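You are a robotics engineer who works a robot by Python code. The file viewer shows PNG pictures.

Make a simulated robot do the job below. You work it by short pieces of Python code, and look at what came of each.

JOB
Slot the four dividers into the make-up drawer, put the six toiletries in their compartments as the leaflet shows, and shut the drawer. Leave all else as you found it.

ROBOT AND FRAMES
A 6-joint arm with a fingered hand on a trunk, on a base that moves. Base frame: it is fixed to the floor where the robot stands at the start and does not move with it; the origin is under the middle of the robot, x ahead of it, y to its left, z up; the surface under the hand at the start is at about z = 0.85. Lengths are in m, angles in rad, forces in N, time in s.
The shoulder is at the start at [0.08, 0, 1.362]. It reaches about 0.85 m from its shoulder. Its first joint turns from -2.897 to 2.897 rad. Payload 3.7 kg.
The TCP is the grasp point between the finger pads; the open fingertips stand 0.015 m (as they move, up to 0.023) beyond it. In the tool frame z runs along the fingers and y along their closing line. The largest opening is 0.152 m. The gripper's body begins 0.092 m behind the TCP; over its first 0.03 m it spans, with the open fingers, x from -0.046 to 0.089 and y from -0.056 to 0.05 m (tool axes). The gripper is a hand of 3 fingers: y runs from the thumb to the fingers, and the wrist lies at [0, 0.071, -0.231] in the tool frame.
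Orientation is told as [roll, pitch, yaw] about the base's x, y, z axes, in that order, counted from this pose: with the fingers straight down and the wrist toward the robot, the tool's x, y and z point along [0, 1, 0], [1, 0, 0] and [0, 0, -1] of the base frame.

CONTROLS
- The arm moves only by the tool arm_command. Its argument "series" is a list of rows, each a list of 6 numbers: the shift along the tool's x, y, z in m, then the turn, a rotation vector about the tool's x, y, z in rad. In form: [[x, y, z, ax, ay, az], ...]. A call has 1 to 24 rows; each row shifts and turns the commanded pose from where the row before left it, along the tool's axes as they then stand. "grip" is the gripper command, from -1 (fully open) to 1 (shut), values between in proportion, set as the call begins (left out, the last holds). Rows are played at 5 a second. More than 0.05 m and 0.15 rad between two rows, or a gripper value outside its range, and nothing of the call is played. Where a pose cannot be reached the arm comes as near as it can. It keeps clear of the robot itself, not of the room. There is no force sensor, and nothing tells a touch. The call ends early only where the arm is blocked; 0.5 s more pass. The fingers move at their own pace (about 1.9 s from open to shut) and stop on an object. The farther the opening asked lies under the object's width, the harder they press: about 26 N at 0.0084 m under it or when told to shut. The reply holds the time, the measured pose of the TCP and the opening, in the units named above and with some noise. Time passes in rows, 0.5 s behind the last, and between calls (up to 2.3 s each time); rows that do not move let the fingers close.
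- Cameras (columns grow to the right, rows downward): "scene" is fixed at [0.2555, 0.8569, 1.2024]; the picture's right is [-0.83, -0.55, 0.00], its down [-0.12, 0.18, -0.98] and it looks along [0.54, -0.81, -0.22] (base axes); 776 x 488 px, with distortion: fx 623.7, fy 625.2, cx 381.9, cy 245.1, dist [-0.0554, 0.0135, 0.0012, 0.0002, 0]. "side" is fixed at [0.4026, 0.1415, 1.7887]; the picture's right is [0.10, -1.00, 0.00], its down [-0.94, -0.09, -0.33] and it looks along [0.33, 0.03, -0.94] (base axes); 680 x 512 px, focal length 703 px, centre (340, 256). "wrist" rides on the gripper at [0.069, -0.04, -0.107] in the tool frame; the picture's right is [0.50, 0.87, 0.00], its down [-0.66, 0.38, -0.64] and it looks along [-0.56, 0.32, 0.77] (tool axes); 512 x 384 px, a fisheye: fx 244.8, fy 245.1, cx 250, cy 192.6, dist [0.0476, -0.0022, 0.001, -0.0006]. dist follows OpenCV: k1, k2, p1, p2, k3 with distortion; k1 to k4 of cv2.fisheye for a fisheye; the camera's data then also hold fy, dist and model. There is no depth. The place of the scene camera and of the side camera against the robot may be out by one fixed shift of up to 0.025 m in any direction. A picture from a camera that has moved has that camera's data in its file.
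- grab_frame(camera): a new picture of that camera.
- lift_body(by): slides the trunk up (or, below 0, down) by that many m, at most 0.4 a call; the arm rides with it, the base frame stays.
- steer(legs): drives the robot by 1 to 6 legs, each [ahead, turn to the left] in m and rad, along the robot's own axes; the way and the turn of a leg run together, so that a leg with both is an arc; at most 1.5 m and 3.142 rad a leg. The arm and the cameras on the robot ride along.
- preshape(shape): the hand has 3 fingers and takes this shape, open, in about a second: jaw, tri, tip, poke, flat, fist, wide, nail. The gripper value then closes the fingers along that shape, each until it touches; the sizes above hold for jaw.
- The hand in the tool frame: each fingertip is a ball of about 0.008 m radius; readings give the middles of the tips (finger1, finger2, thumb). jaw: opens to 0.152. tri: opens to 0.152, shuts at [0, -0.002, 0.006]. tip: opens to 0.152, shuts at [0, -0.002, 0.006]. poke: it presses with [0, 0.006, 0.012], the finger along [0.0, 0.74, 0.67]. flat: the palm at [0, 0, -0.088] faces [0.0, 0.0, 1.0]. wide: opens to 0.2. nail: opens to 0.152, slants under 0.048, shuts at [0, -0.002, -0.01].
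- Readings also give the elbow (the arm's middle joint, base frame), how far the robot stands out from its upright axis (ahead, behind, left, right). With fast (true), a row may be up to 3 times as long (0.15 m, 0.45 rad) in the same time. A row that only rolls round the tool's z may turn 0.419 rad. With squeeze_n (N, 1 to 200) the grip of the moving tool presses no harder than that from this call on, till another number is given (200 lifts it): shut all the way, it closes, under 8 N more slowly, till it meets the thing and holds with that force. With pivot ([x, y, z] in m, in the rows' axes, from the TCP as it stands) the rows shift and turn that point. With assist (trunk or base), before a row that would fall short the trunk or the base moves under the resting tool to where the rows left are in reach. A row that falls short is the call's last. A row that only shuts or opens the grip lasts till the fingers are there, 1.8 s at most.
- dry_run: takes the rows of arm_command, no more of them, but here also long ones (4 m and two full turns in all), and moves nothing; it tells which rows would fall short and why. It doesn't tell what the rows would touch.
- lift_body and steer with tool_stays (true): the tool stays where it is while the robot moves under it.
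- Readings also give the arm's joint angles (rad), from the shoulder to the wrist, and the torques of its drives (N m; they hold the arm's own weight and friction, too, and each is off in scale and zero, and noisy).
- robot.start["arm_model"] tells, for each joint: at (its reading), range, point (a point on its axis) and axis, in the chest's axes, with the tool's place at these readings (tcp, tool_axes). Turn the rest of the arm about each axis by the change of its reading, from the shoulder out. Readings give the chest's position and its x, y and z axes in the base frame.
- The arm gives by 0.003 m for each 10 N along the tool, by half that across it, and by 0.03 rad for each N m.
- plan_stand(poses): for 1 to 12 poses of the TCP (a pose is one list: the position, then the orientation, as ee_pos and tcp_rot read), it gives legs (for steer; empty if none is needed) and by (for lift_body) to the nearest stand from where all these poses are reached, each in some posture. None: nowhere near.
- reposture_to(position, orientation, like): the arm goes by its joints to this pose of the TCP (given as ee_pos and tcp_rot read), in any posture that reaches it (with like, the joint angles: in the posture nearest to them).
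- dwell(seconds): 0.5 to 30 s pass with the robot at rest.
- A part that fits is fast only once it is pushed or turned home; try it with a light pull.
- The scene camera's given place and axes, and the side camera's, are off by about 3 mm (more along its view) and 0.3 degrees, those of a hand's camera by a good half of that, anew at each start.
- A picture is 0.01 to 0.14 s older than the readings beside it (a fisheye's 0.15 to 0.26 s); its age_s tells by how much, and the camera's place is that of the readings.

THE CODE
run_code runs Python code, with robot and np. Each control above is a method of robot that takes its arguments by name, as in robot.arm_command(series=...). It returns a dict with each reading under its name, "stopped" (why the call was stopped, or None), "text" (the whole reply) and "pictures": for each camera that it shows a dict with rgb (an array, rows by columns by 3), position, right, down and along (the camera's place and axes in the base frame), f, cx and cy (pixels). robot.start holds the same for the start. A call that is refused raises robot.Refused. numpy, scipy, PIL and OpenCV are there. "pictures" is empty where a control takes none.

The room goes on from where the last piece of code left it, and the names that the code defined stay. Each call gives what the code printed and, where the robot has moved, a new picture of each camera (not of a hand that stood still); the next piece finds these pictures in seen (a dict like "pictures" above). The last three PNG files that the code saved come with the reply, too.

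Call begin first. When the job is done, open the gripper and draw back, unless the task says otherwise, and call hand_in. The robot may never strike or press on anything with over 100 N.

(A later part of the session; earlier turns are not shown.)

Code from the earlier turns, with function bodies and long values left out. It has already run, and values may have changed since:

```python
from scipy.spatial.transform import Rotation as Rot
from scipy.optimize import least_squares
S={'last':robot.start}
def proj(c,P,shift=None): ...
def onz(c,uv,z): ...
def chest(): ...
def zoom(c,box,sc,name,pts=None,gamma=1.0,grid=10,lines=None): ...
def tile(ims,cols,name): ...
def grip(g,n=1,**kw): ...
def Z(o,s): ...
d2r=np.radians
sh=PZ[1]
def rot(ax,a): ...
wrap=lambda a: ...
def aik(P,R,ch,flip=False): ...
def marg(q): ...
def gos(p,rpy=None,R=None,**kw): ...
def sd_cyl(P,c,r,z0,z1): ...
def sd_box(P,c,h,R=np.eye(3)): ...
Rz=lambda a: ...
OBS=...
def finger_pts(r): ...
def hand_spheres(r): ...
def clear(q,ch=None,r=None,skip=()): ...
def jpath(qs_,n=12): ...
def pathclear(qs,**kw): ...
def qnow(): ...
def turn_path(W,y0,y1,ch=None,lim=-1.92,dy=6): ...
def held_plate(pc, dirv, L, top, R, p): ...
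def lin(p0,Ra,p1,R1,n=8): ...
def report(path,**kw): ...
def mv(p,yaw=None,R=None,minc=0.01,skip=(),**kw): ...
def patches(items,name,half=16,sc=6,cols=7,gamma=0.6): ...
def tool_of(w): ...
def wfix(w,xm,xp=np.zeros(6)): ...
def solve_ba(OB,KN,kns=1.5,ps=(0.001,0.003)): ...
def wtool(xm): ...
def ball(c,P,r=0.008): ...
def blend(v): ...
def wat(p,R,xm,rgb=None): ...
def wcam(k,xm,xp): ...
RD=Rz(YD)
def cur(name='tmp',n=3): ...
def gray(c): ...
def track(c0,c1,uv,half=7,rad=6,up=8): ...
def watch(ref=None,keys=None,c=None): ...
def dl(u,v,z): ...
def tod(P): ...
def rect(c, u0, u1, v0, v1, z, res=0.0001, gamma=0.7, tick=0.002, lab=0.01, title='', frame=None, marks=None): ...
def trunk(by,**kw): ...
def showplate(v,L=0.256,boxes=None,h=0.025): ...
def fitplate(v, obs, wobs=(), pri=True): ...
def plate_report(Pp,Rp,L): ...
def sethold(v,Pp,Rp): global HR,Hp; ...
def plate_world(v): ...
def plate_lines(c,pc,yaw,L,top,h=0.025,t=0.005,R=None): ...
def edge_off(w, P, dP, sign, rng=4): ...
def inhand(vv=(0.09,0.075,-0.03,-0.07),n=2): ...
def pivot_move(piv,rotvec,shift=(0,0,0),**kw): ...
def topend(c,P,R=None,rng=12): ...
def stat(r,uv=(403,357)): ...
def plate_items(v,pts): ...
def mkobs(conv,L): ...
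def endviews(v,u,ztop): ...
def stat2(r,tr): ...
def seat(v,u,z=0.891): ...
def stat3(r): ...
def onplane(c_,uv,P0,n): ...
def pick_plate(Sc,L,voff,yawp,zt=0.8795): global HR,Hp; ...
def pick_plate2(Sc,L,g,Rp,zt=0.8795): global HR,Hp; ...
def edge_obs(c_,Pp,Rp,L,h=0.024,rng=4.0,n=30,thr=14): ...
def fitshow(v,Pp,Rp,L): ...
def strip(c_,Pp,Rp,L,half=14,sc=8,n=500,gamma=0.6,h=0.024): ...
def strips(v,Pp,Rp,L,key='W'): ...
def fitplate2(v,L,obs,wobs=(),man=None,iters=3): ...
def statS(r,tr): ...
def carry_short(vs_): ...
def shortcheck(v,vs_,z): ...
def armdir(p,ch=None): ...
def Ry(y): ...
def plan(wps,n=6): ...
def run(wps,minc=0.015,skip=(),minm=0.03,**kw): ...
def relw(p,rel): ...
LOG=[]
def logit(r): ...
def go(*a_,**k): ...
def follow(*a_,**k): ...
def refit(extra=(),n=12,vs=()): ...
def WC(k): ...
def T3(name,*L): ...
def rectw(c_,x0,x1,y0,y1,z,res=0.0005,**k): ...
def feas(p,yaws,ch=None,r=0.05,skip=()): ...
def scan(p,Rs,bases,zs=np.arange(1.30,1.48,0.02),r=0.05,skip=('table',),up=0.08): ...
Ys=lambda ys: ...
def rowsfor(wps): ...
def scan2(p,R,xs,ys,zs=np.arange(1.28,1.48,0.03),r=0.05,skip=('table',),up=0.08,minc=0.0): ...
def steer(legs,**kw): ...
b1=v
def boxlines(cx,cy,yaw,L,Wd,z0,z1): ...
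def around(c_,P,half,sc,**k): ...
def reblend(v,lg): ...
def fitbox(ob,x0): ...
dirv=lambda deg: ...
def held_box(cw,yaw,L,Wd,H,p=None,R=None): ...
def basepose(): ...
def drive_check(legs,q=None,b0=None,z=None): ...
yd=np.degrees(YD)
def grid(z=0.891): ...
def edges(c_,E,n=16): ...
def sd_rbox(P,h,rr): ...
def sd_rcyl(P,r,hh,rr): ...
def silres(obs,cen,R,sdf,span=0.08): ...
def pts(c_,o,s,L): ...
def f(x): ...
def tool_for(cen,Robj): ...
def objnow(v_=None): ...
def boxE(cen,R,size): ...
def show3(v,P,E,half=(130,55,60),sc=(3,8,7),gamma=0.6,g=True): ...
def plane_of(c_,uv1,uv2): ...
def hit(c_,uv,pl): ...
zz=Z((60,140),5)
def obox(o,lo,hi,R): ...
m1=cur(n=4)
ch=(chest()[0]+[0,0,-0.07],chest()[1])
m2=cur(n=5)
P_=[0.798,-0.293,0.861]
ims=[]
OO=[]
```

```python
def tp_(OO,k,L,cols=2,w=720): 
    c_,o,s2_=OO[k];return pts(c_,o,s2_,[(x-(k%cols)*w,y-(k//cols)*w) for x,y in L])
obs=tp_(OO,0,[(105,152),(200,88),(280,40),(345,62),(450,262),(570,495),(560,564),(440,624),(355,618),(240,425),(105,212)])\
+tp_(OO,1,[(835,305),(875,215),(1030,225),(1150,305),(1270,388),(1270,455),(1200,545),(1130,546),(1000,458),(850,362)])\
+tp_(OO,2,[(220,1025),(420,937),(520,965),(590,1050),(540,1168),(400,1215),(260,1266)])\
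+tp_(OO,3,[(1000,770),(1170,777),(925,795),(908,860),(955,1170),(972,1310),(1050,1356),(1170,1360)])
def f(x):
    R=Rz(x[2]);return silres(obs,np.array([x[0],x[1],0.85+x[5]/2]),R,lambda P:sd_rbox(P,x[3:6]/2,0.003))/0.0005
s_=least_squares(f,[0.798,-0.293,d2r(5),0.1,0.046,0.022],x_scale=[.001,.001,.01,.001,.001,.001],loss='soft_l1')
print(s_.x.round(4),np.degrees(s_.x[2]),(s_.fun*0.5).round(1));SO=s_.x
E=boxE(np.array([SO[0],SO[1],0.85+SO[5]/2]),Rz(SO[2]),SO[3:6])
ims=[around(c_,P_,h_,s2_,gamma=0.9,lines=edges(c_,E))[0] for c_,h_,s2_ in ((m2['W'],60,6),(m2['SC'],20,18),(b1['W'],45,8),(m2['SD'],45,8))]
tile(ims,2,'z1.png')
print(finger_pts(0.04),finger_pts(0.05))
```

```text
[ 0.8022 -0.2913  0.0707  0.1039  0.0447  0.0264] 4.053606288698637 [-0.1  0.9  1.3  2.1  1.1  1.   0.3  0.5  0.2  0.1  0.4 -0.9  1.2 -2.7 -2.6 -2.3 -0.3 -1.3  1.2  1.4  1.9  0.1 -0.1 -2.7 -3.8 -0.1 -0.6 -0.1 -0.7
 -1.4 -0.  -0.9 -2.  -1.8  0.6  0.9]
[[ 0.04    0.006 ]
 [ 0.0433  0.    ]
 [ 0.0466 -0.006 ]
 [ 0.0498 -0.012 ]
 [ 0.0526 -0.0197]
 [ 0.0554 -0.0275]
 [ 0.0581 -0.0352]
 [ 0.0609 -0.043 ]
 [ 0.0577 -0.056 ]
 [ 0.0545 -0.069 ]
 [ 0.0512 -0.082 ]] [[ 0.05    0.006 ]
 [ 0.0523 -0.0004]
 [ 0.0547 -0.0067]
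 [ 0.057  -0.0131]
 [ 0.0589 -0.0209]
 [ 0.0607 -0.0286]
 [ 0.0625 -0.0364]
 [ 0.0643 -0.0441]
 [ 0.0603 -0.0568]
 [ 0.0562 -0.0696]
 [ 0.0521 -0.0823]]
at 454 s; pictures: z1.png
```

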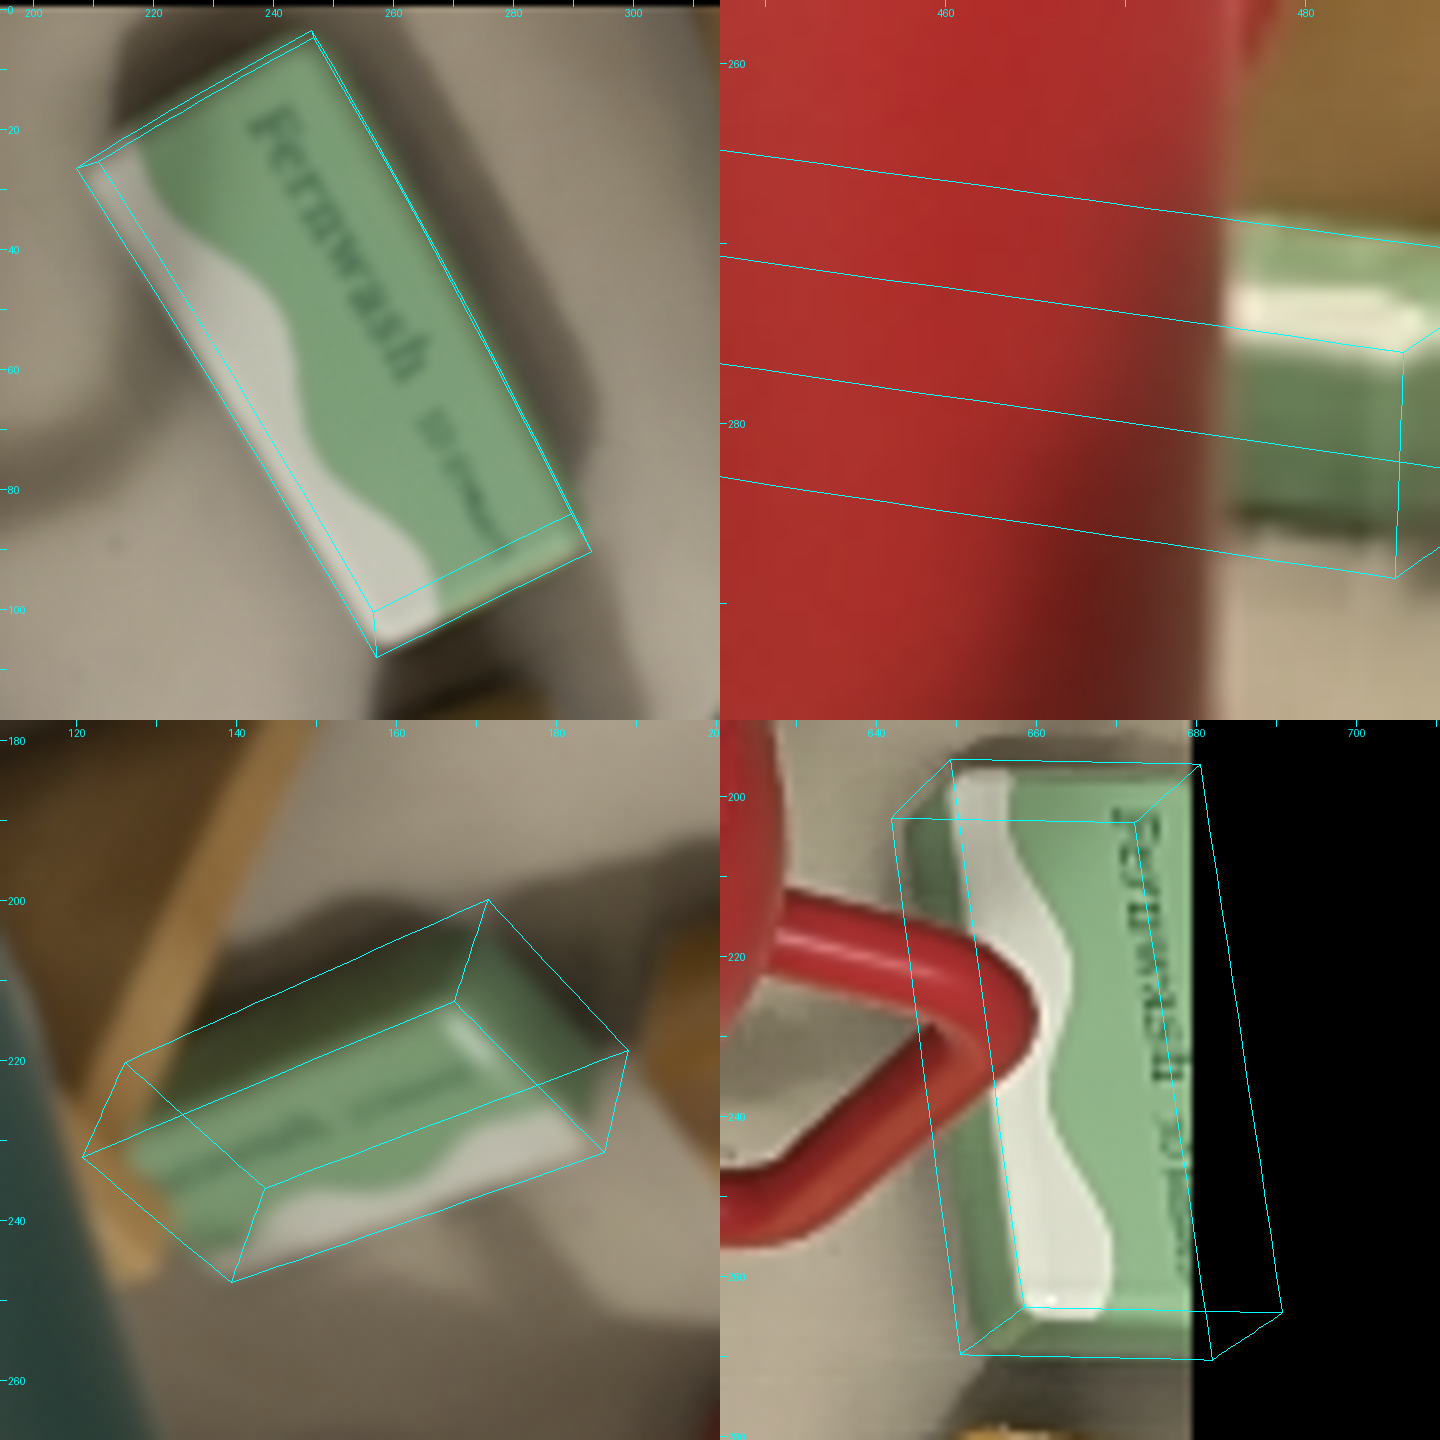

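```python
ys=np.degrees(SO[2])-150
PS=np.array([SO[0],SO[1],0.8755])-0.011*dirv(ys+60);print(PS,ys)
r=trunk(-0.07,tool_stays=True)
grip(-0.09)
run([([0.795,-0.270,1.0],ys),(PS+[0,0.009,0.06],ys),(PS+[0,0.002,0.025],ys)],minc=0.012,step=0.02)
m3=cur(n=4)
def sE(): return boxE(np.array([SO[0],SO[1],0.85+SO[5]/2]),Rz(SO[2]),SO[3:6])
zoom(m3['W'],(60,0,460,300),3,'z1.png',gamma=0.7,lines=edges(m3['W'],sE())+[ball(m3['W'],t) for t in m3['T']])
report(plan([(PS,ys)]),skip=('table',))
```

```text
[ 0.8014 -0.2804  0.8755] -145.94639371130137
t 455.1 pos [0.7726, -0.2739, 1.0318] rot [0.002, 0.001, -2.533] w 0.0765 stop None q [0.384, 0.578, 0.0, 1.63, 0.581, -1.745, 2.384]
chest dz -0.06959999999999988
read-cmd [0.4738 0.5387 0.8943]
w 0.0821 [[0.0426, 0.0253, 0.0059], [-0.0423, 0.0241, 0.0054], [0.0008, -0.049, 0.0064]] None
margin 0.29 jump 0.04 [(0.011, 'stand', 'fing'), (0.019, 'leaf2', 'fing'), (0.02, 'standleg', 'fing'), (0.02, 'thandle', 'fing')]
Traceback (most recent call last):
  File "code109", line 5, in <module>
    run([([0.795,-0.270,1.0],ys),(PS+[0,0.009,0.06],ys),(PS+[0,0.002,0.025],ys)],minc=0.012,step=0.02)
    ~~~^^^^^^^^^^^^^^^^^^^^^^^^^^^^^^^^^^^^^^^^^^^^^^^^^^^^^^^^^^^^^^^^^^^^^^^^^^^^^^^^^^^^^^^^^^^^^^^
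  File "code73", line 12, in run
    if m<minm or pc[0][0]<minc or np.abs(np.diff(qs,axis=0)).max()>1.5: raise RuntimeError('refused by my check')
                                                                        ^^^^^^^^^^^^^^^^^^^^^^^^^^^^^^^^^^^^^^^^^
RuntimeError: refused by my check
at 456 s; pictures: scene, wrist, side
```

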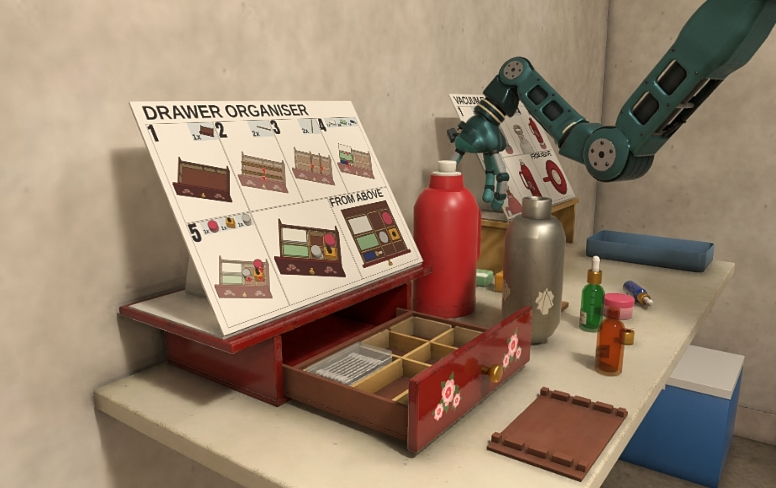

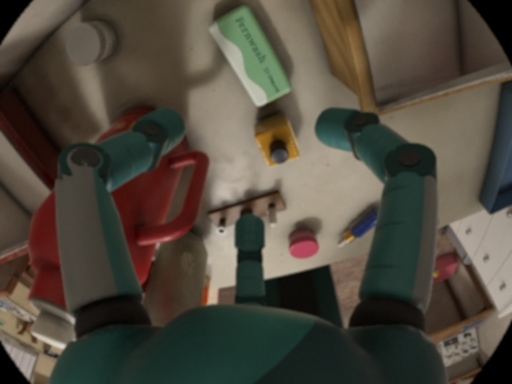

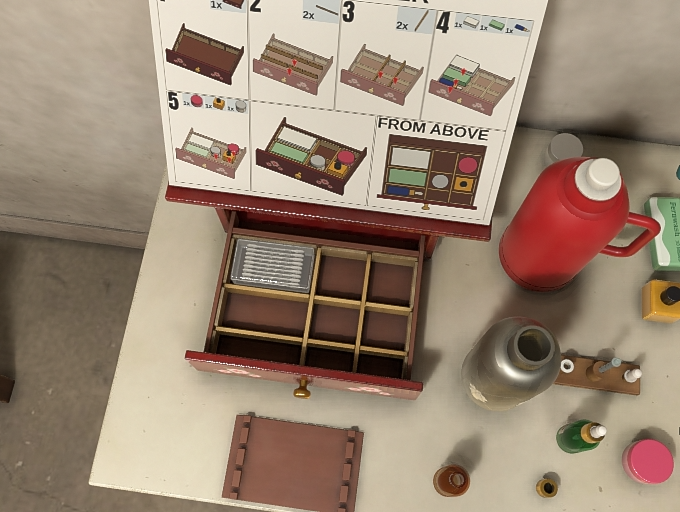

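```python
def wire(c_,L): return [proj(c_,np.linspace(p,q,16)) for p,q in L]
st=lambda u,v_,z:np.array([0.738,-0.358,0])+RD@[u,v_,z]
L=[(st(0,0,0.977),st(0.2,0,0.977)),(st(0,0,0.96),st(0.2,0,0.96)),(st(0,0,0.977),st(0,-0.3,0.977)),(st(0.009,-0.012,0.85),st(0.2,-0.012,0.85)),(st(0.009,-0.012,0.85),st(0.009,-0.012,0.96))]
hd=lambda t,z:np.array([0.738,-0.18,z])+Rz(-0.28)@[0,t,0]
L+=[(hd(-0.03,0.905),hd(-0.03,1.055)),(hd(-0.03,1.055),hd(0.03,1.055)),(hd(-0.03,0.905),hd(0.03,0.905))]
zoom(m2['W'],(110,0,440,270),3.5,'z1.png',gamma=0.7,lines=wire(m2['W'],L))
for dy in (0.009,0.013,0.017):
    report(plan([([0.80,-0.268,1.0],ys),(PS+[0,dy,0.06],ys),(PS+[0,dy*0.6,0.035],ys),(PS+[0,0.002,0.02],ys),(PS,ys)]),skip=('table',))
```

```text
margin 0.29 jump 0.03 [(0.012, 'stand', 'fing'), (0.015, 'perf', 'fing'), (0.017, 'thandle', 'fing'), (0.018, 'standleg', 'fing')]
margin 0.29 jump 0.03 [(0.013, 'stand', 'fing'), (0.015, 'perf', 'fing'), (0.017, 'thandle', 'fing'), (0.018, 'standleg', 'fing')]
margin 0.29 jump 0.03 [(0.013, 'stand', 'fing'), (0.013, 'thandle', 'fing'), (0.015, 'perf', 'fing'), (0.018, 'standleg', 'fing')]
at 456 s; pictures: z1.png
```

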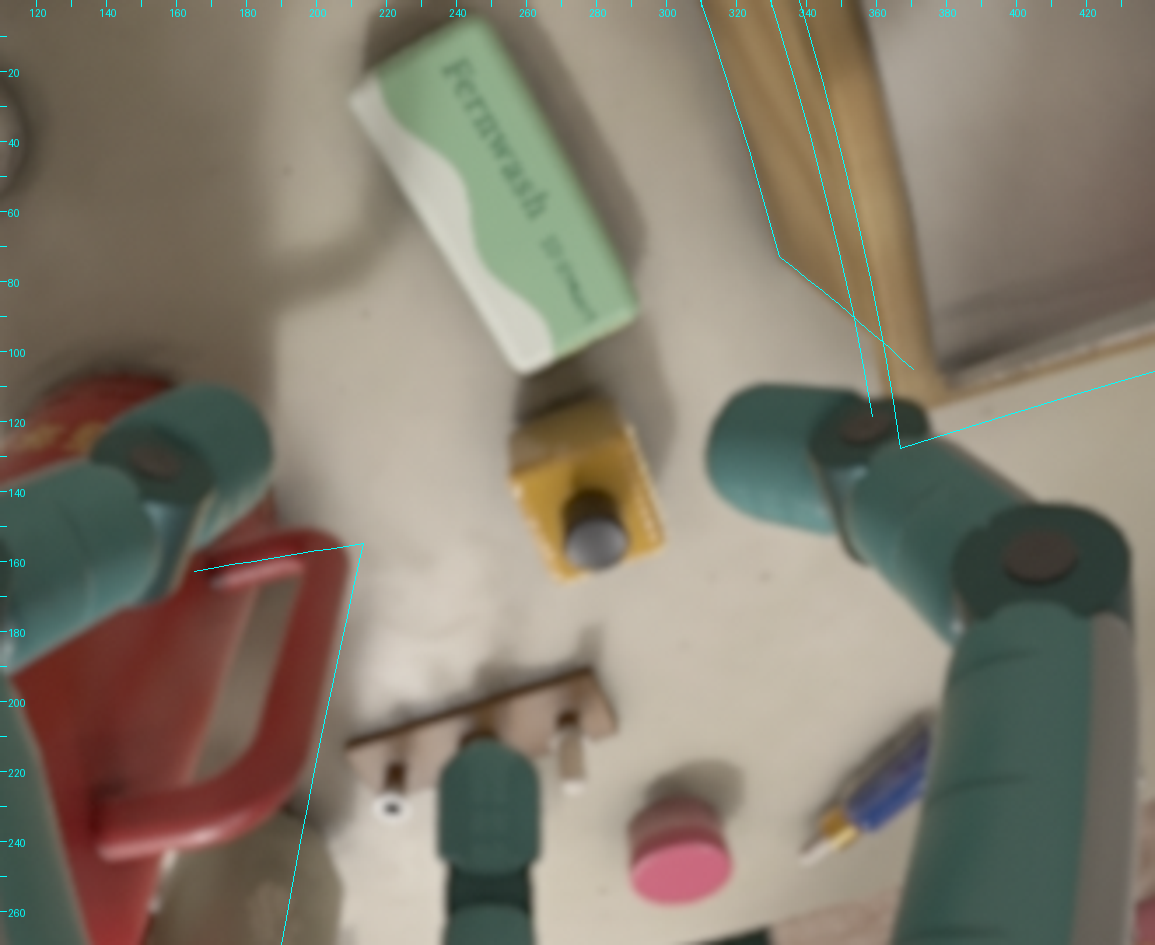

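```python
run([([0.80,-0.269,1.0],ys),(PS+[0,0.011,0.06],ys),(PS+[0,0.007,0.035],ys),(PS+[0,0.002,0.02],ys)],minc=0.01,step=0.015)
m3=cur(n=4)
def sE(): return boxE(np.array([SO[0],SO[1],0.85+SO[5]/2]),Rz(SO[2]),SO[3:6])
zoom(m3['W'],(60,0,460,300),3,'z1.png',gamma=0.7,lines=edges(m3['W'],sE())+[ball(m3['W'],t) for t in m3['T']])
```

```text
margin 0.29 jump 0.03 [(0.013, 'stand', 'fing'), (0.018, 'thandle', 'fing'), (0.019, 'leaf2', 'fing'), (0.02, 'standleg', 'fing')]
t 458.5 pos [0.8014, -0.2789, 0.8954] rot [-0.005, -0.001, -2.549] w 0.0822 stop None q [0.367, 0.562, 0.0, 1.119, 0.583, -1.292, 2.126]
pose [ 0.8012 -0.2787  0.8956] [-0.0014 -0.0005 -2.5478] read-cmd [-0.3 -0.5 -0.1] [ 1.9  2.5 -1.8]
at 459 s; pictures: scene, wrist, side, z1.png
```

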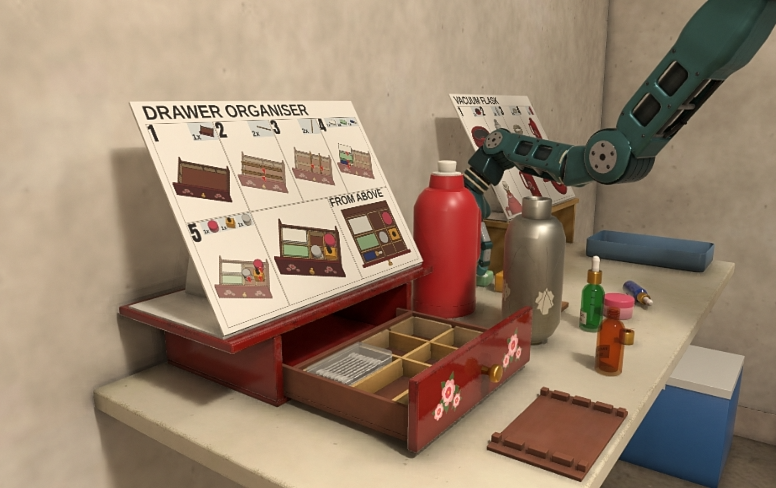

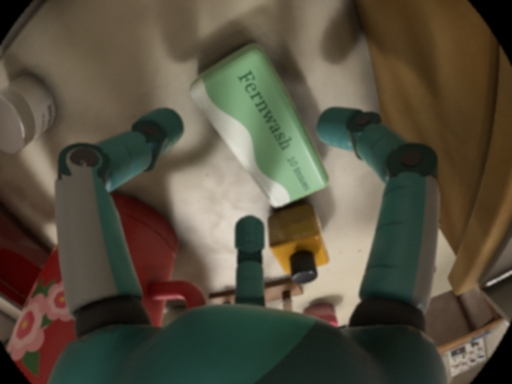

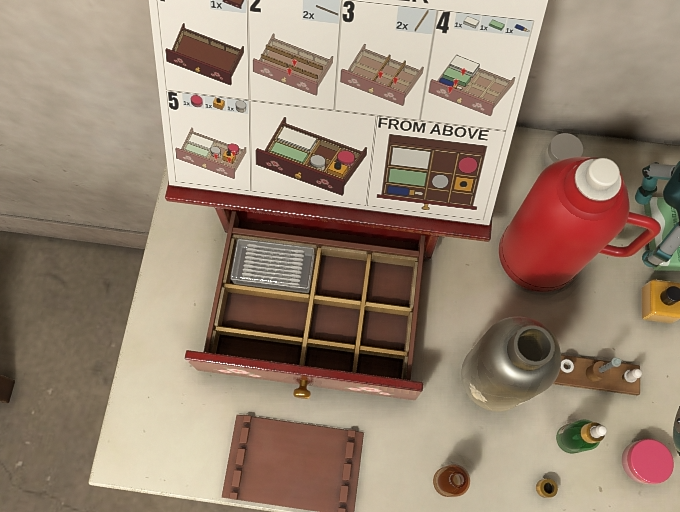

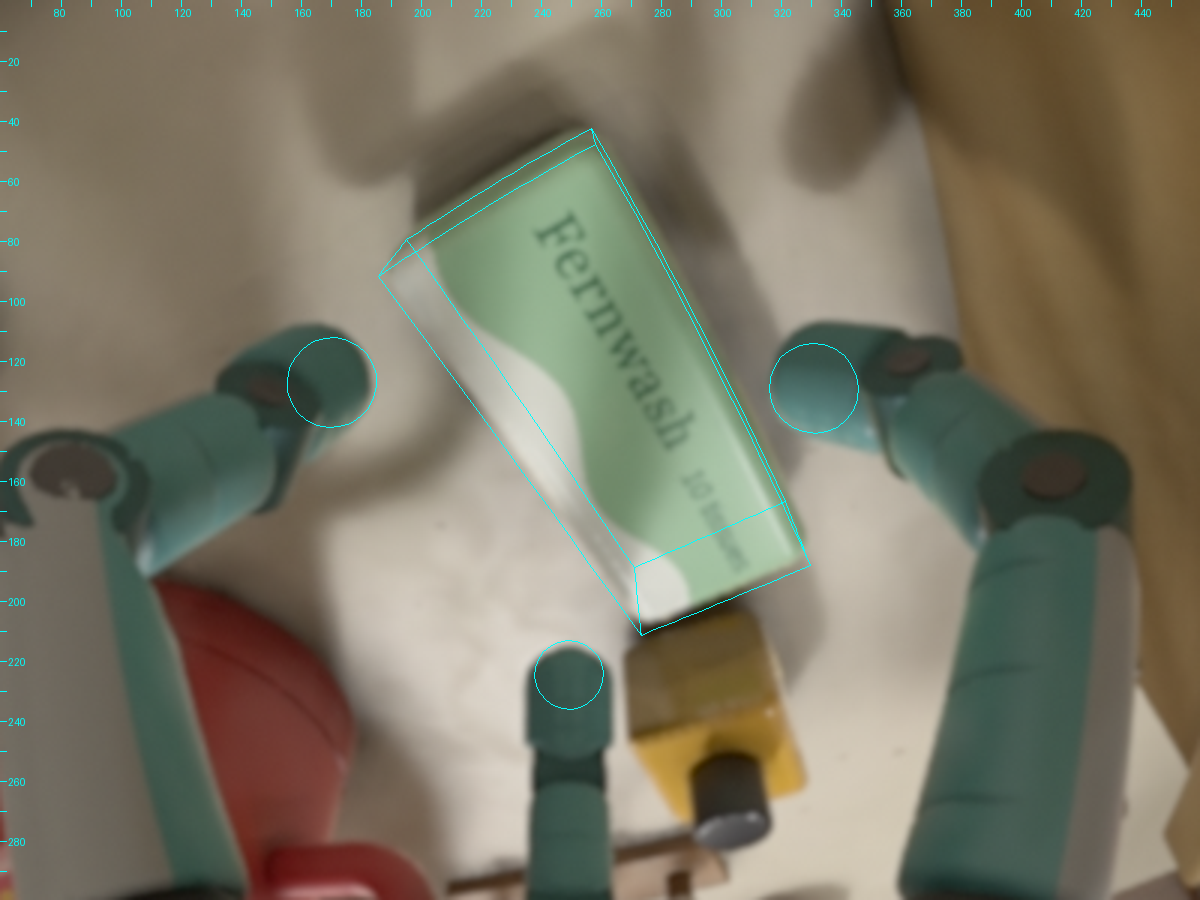

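```python
run([(PS+[0,-0.0005,0],ys)],minc=0.01,skip=('table',),step=0.007)
grip(0.1);grip(0.27,n=2)
v0=cur(n=2)
run([(PS+[0,0.002,0.02],ys)],minc=0.01,skip=('table',),step=0.007)
v=cur(n=3);print(v['r']['fingertips'],v['r']['gripper_width'])
E=sE();E1=[(p+[0,0.0025,0.02],q+[0,0.0025,0.02]) for p,q in E]
tile([zoom(vv['W'],(110,10,390,270),2.5,None,gamma=0.7,lines=edges(vv['W'],E_)+[ball(vv['W'],t) for t in vv['T']]) for vv,E_ in((v0,E),(v,E1))],2,'z1.png')
```

```text
margin 0.32 jump 0.02 [(0.014, 'stand', 'fing'), (0.015, 'perf', 'fing'), (0.017, 'standleg', 'fing'), (0.02, 'leaf2', 'fing')]
t 459.9 pos [0.802, -0.2799, 0.8757] rot [-0.005, -0.001, -2.55] w 0.0822 stop None q [0.37, 0.569, 0.0, 1.03, 0.599, -1.223, 2.075]
w 0.0666 [[0.0362, 0.0213, 0.0066], [-0.0356, 0.0206, 0.0057], [0.0002, -0.0407, 0.0061]] None
w 0.0559 [[0.0362, 0.0213, 0.0066], [-0.0266, 0.0148, 0.0041], [-0.0004, -0.031, 0.0045]] None
pose [ 0.8012 -0.2802  0.8756] [-0.0017 -0.0005 -2.5479] read-cmd [0.6 1.3 0.3] [ 1.9  2.5 -1.8]
margin 0.32 jump 0.02 [(0.017, 'stand', 'fing'), (0.022, 'standleg', 'fing'), (0.023, 'perf', 'fing'), (0.024, 'leaf2', 'fing')]
t 463.8 pos [0.8008, -0.2766, 0.8948] rot [-0.003, 0.001, -2.549] w 0.0577 stop None q [0.365, 0.56, 0.0, 1.121, 0.583, -1.288, 2.126]
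pose [ 0.8009 -0.2776  0.895 ] [-0.0016 -0.0006 -2.548 ] read-cmd [-0.5  1.7 -0.7] [ 1.9  2.5 -1.8]
[[0.0345, 0.0202, 0.0073], [-0.0277, 0.0161, 0.0052], [0.0, -0.0328, 0.0054]] 0.0568
at 464 s; pictures: scene, wrist, side, z1.png
```

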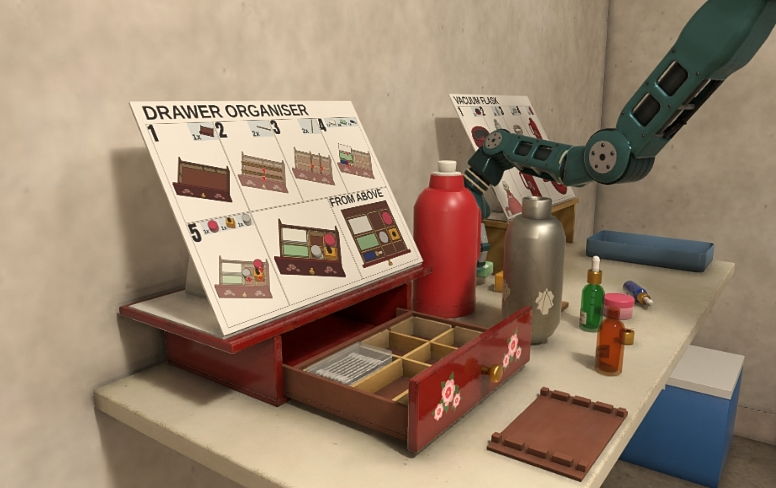

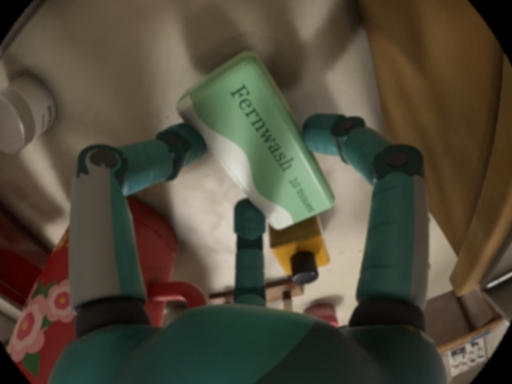

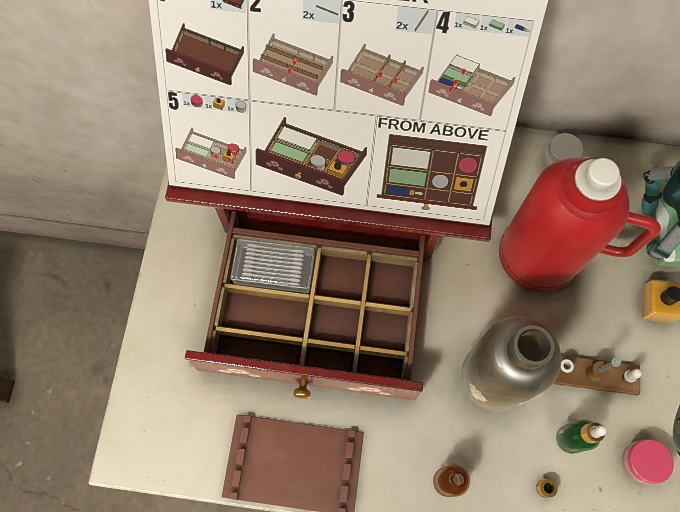

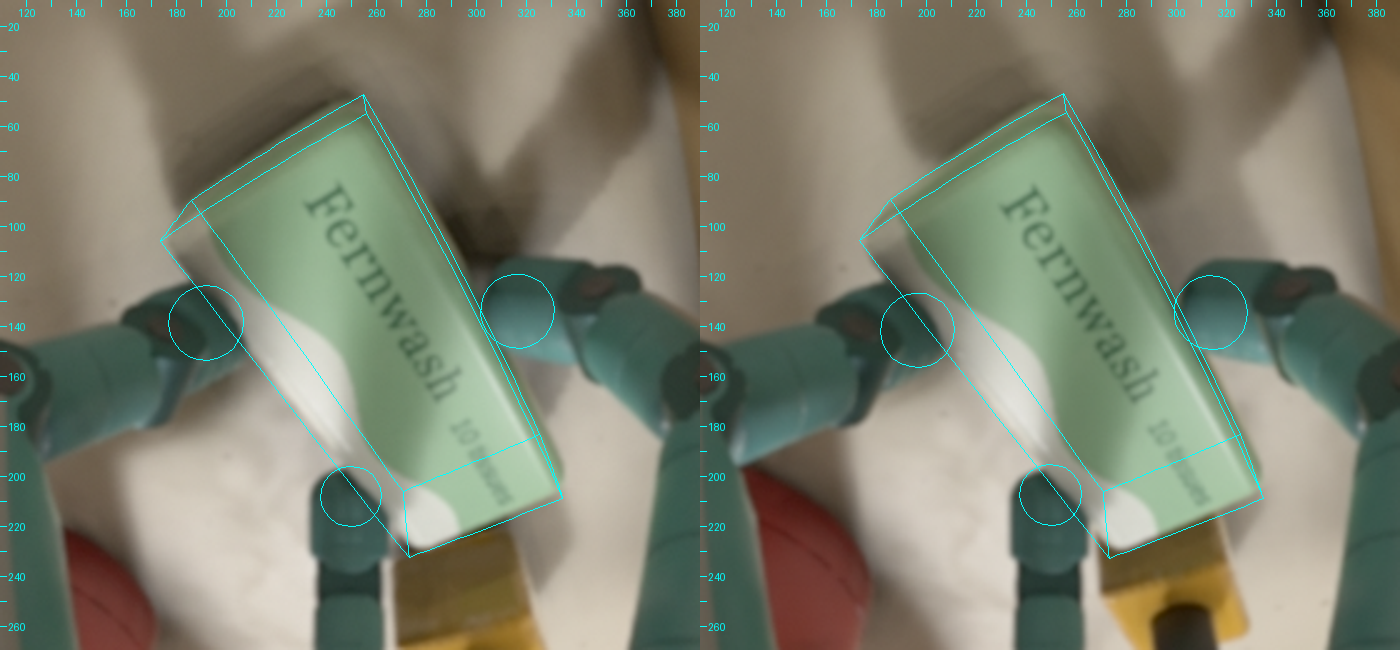

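```python
held_box([SO[0],SO[1]+0.0025,0.883],SO[2],0.104,0.045,0.026)
run([(PS+[0,0.008,0.04],ys),(PS+[0,0.010,0.07],ys),([0.80,-0.271,1.0],ys),([0.77,-0.277,1.04],ys),([0.69,-0.31,1.07],-158)],minc=0.012,skip=('table',),step=0.02)
r=trunk(0.07)
def arc(a0,a1,rad,z,rel,lim=-1.9,da=8):
    ch=chest();shp=ch[0]+ch[1]@sh;out=[]
    for an in np.linspace(a0,a1,int(abs(a1-a0)/da)+2):
        d=dirv(an);p=shp+rad*d;p[2]=z;ax=np.cross(d,[0,0,1.])
        for th in np.arange(0,50,1.):
            R=rot(ax,d2r(th))@Ry(an+rel);q=aik(p,R,ch)
            if q is not None and q[5]>lim: break
        out.append((p,R,q,th))
    return out
print(armdir(S['cp']),S['cp'])
for rad,z in ((0.36,1.16),(0.33,1.15),(0.38,1.19)):
    A=arc(-25,45,rad,z,-135);print(rad,z,A[0][3]);report(A)
```

```text
margin 0.06 jump 0.07 [(0.017, 'stand', 'fing'), (0.021, 'perf', 'held'), (0.022, 'leaf2', 'cam'), (0.023, 'thandle', 'fing')]
t 467.8 pos [0.6899, -0.3095, 1.0699] rot [0.003, 0.002, -2.761] w 0.0562 stop None q [0.525, 0.475, 0.0, 2.009, 0.576, -1.943, 2.592]
t 469.2 pos [0.6899, -0.3097, 1.1395] rot [0.002, -0.002, -2.759] w 0.0573 stop None q [0.525, 0.48, 0.0, 2.009, 0.576, -1.95, 2.595]
chest dz 0.06709999999999994
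read-cmd [-0.1  0.3 -0.5]
-22.79854006247996 [ 0.69 -0.31  1.14]
0.36 1.16 17.0
margin 0.08 jump 0.14 [(0.032, 'thermos', 'held'), (0.04, 'flask', 'held'), (0.093, 'thandle', 'held'), (0.114, 'green', 'fore')]
0.33 1.15 17.0
margin -0.01 jump 0.14 [(0.03, 'flask', 'held'), (0.044, 'thermos', 'held'), (0.093, 'thandle', 'held'), (0.122, 'green', 'fore')]
0.38 1.19 21.0
margin 0.07 jump 0.14 [(0.059, 'thermos', 'held'), (0.061, 'flask', 'fore'), (0.114, 'green', 'fore'), (0.115, 'thandle', 'held')]
at 469 s; pictures: scene, wrist, side
```

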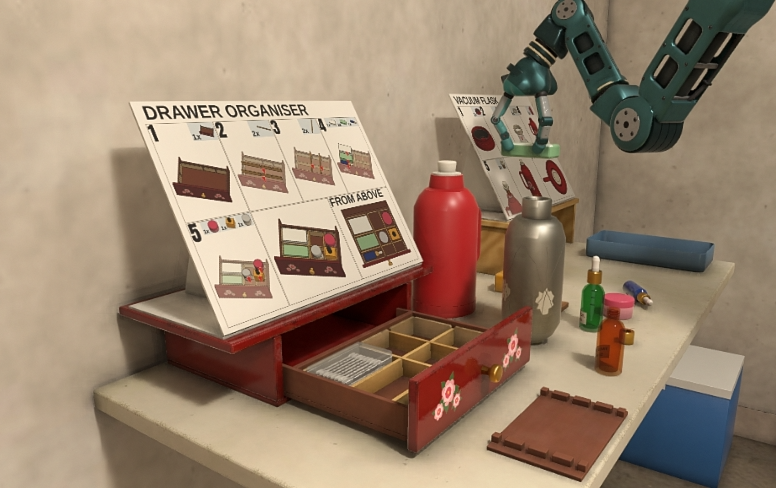

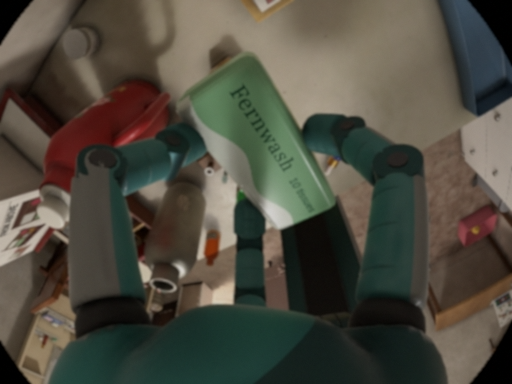

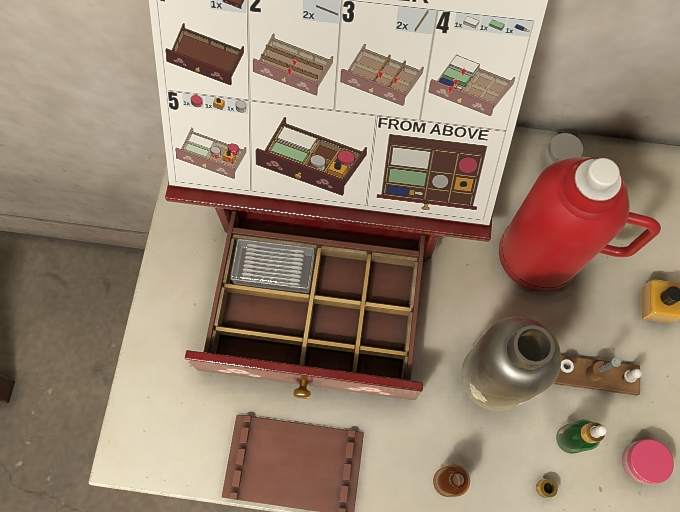

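```python
A=arc(-25,52,0.38,1.19,-135)
run([(x[0],x[1]) for x in A],minc=0.04)
PM=dl(-0.0293-0.0115,0.067,0.905)
run([([0.58,0.22,1.10],rot(np.cross(dirv(52),[0,0,1.]),d2r(10))@Ry(-70)),(PM+[0,0,0.10],yd-60)],minc=0.03)
scan(PM,Ys([yd-60]),[tuple(basepose())],r=0.04,zs=np.arange(1.36,1.48,0.01))
for z in (1.40,1.42,1.44,1.46):
    ch=(np.r_[chest()[0][:2],z],chest()[1]);q=aik(PM,Ry(yd-60),ch);q2=aik(S['cp'],S['cR'],ch)
    print(z,marg(q),marg(q2),clear(q,ch=ch,skip=('table',))[:4] if q is not None else None)
```

```text
margin 0.06 jump 0.09 [(0.058, 'thermos', 'held'), (0.061, 'flask', 'fore'), (0.092, 'leaf2', 'held'), (0.114, 'green', 'fore')]
t 474.7 pos [0.5328, 0.1538, 1.1912] rot [0.264, 0.254, -1.418] w 0.0575 stop None q [-0.719, 0.298, 0.0, 2.501, 0.656, -1.899, 2.587]
margin 0.15 jump 0.15 [(0.064, 'front', 'held'), (0.069, 'flask', 'fore'), (0.094, 'knob', 'held'), (0.096, 'cab', 'fing')]
t 476.7 pos [0.6164, 0.2618, 1.0049] rot [0.002, 0.003, -1.09] w 0.0573 stop None q [-0.785, 0.616, 0.0, 1.176, 0.663, -1.552, 1.941]
(np.float64(0.219), np.float64(-0.1497), np.float64(-0.009)) -62.39496358364684 z 1.36 - 1.47 best (np.float64(1.4), np.float64(0.32), (0.022, 'front', 'fing'))
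1.4 0.32823327306365896 0.2760527118970475 [(0.022, 'front', 'fing'), (0.033, 'flask', 'fore'), (0.045, 'knob', 'fing'), (0.068, 'cab', 'fing')]
1.42 0.28506724087244634 0.32449202947939026 [(0.022, 'front', 'fing'), (0.045, 'knob', 'fing'), (0.047, 'flask', 'fore'), (0.068, 'cab', 'fing')]
1.44 0.23358371296568253 0.3751483560171669 [(0.022, 'front', 'fing'), (0.045, 'knob', 'fing'), (0.064, 'flask', 'fore'), (0.068, 'cab', 'fing')]
1.46 0.16896558459519023 0.39768971218850097 [(0.022, 'front', 'fing'), (0.045, 'knob', 'fing'), (0.068, 'cab', 'fing'), (0.074, 'leaf', 'fing')]
at 477 s; pictures: scene, wrist, side
```

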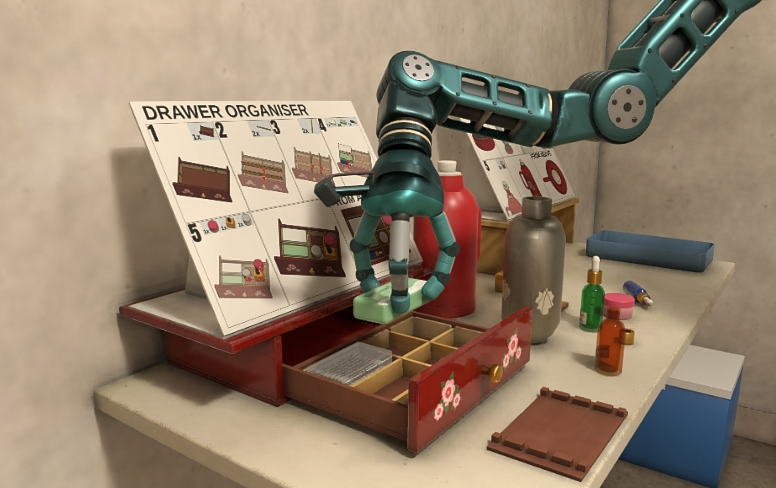

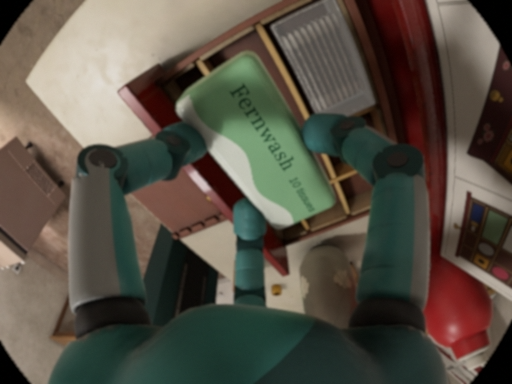

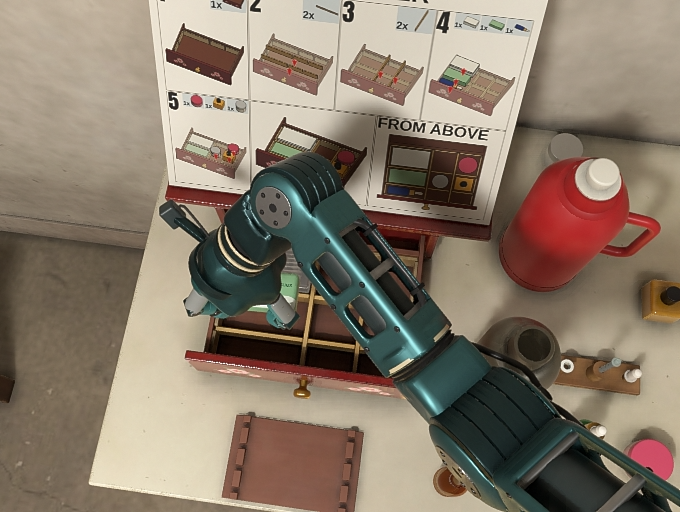

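```python
r=trunk(-0.02);LOG.clear()
run([(PM+[0,0,0.06],yd-60)]);run([(PM+[0,0,0.035],yd-60)],step=0.012)
refit()
v=cur(n=5)
P_=dl(-0.0293,0.067,0.927);OO=[];ims=[]
for key,h_,s2_ in (('W',120,4),('SC',60,8),('SD',60,8)):
    im,o=around(v[key],P_,h_,s2_,gamma=0.7,lines=edges(v[key],grid()) if key=='W' else None);ims.append(im);OO.append((v[key],o,s2_))
for k,im in enumerate(ims): im.save('z%d.png'%(k+1))
```

```text
t 477.7 pos [0.6138, 0.2624, 0.985] rot [0.002, 0.003, -1.092] w 0.057 stop None q [-0.785, 0.614, 0.0, 1.168, 0.663, -1.541, 1.934]
chest dz -0.01519999999999988
read-cmd [-1.248   0.4538 -0.    ]
margin 0.34 jump 0.01 [(0.039, 'front', 'fing'), (0.071, 'flask', 'fore'), (0.071, 'knob', 'held'), (0.08, 'cab', 'fing')]
t 478.4 pos [0.6155, 0.262, 0.9648] rot [0.0, 0.003, -1.092] w 0.0577 stop None q [-0.784, 0.613, 0.0, 1.1, 0.667, -1.487, 1.89]
margin 0.29 jump 0.02 [(0.029, 'front', 'fing'), (0.058, 'knob', 'fing'), (0.063, 'table', 'held'), (0.071, 'cab', 'fing')]
t 479.4 pos [0.6143, 0.2628, 0.9415] rot [0.002, 0.003, -1.092] w 0.0566 stop None q [-0.785, 0.616, 0.0, 0.997, 0.674, -1.408, 1.831]
frame corr [-0.2  0.5  0.7  3.2  0.6 -3. ] n 2 rms 0.47
pose [0.6147 0.2627 0.9412] [ 0.0014  0.0035 -1.0921] read-cmd [-0.3  0.5  1. ] [ 0.4 -1.  -0. ]
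at 480 s; pictures: scene, wrist, side, z1.png, z2.png, z3.png
```

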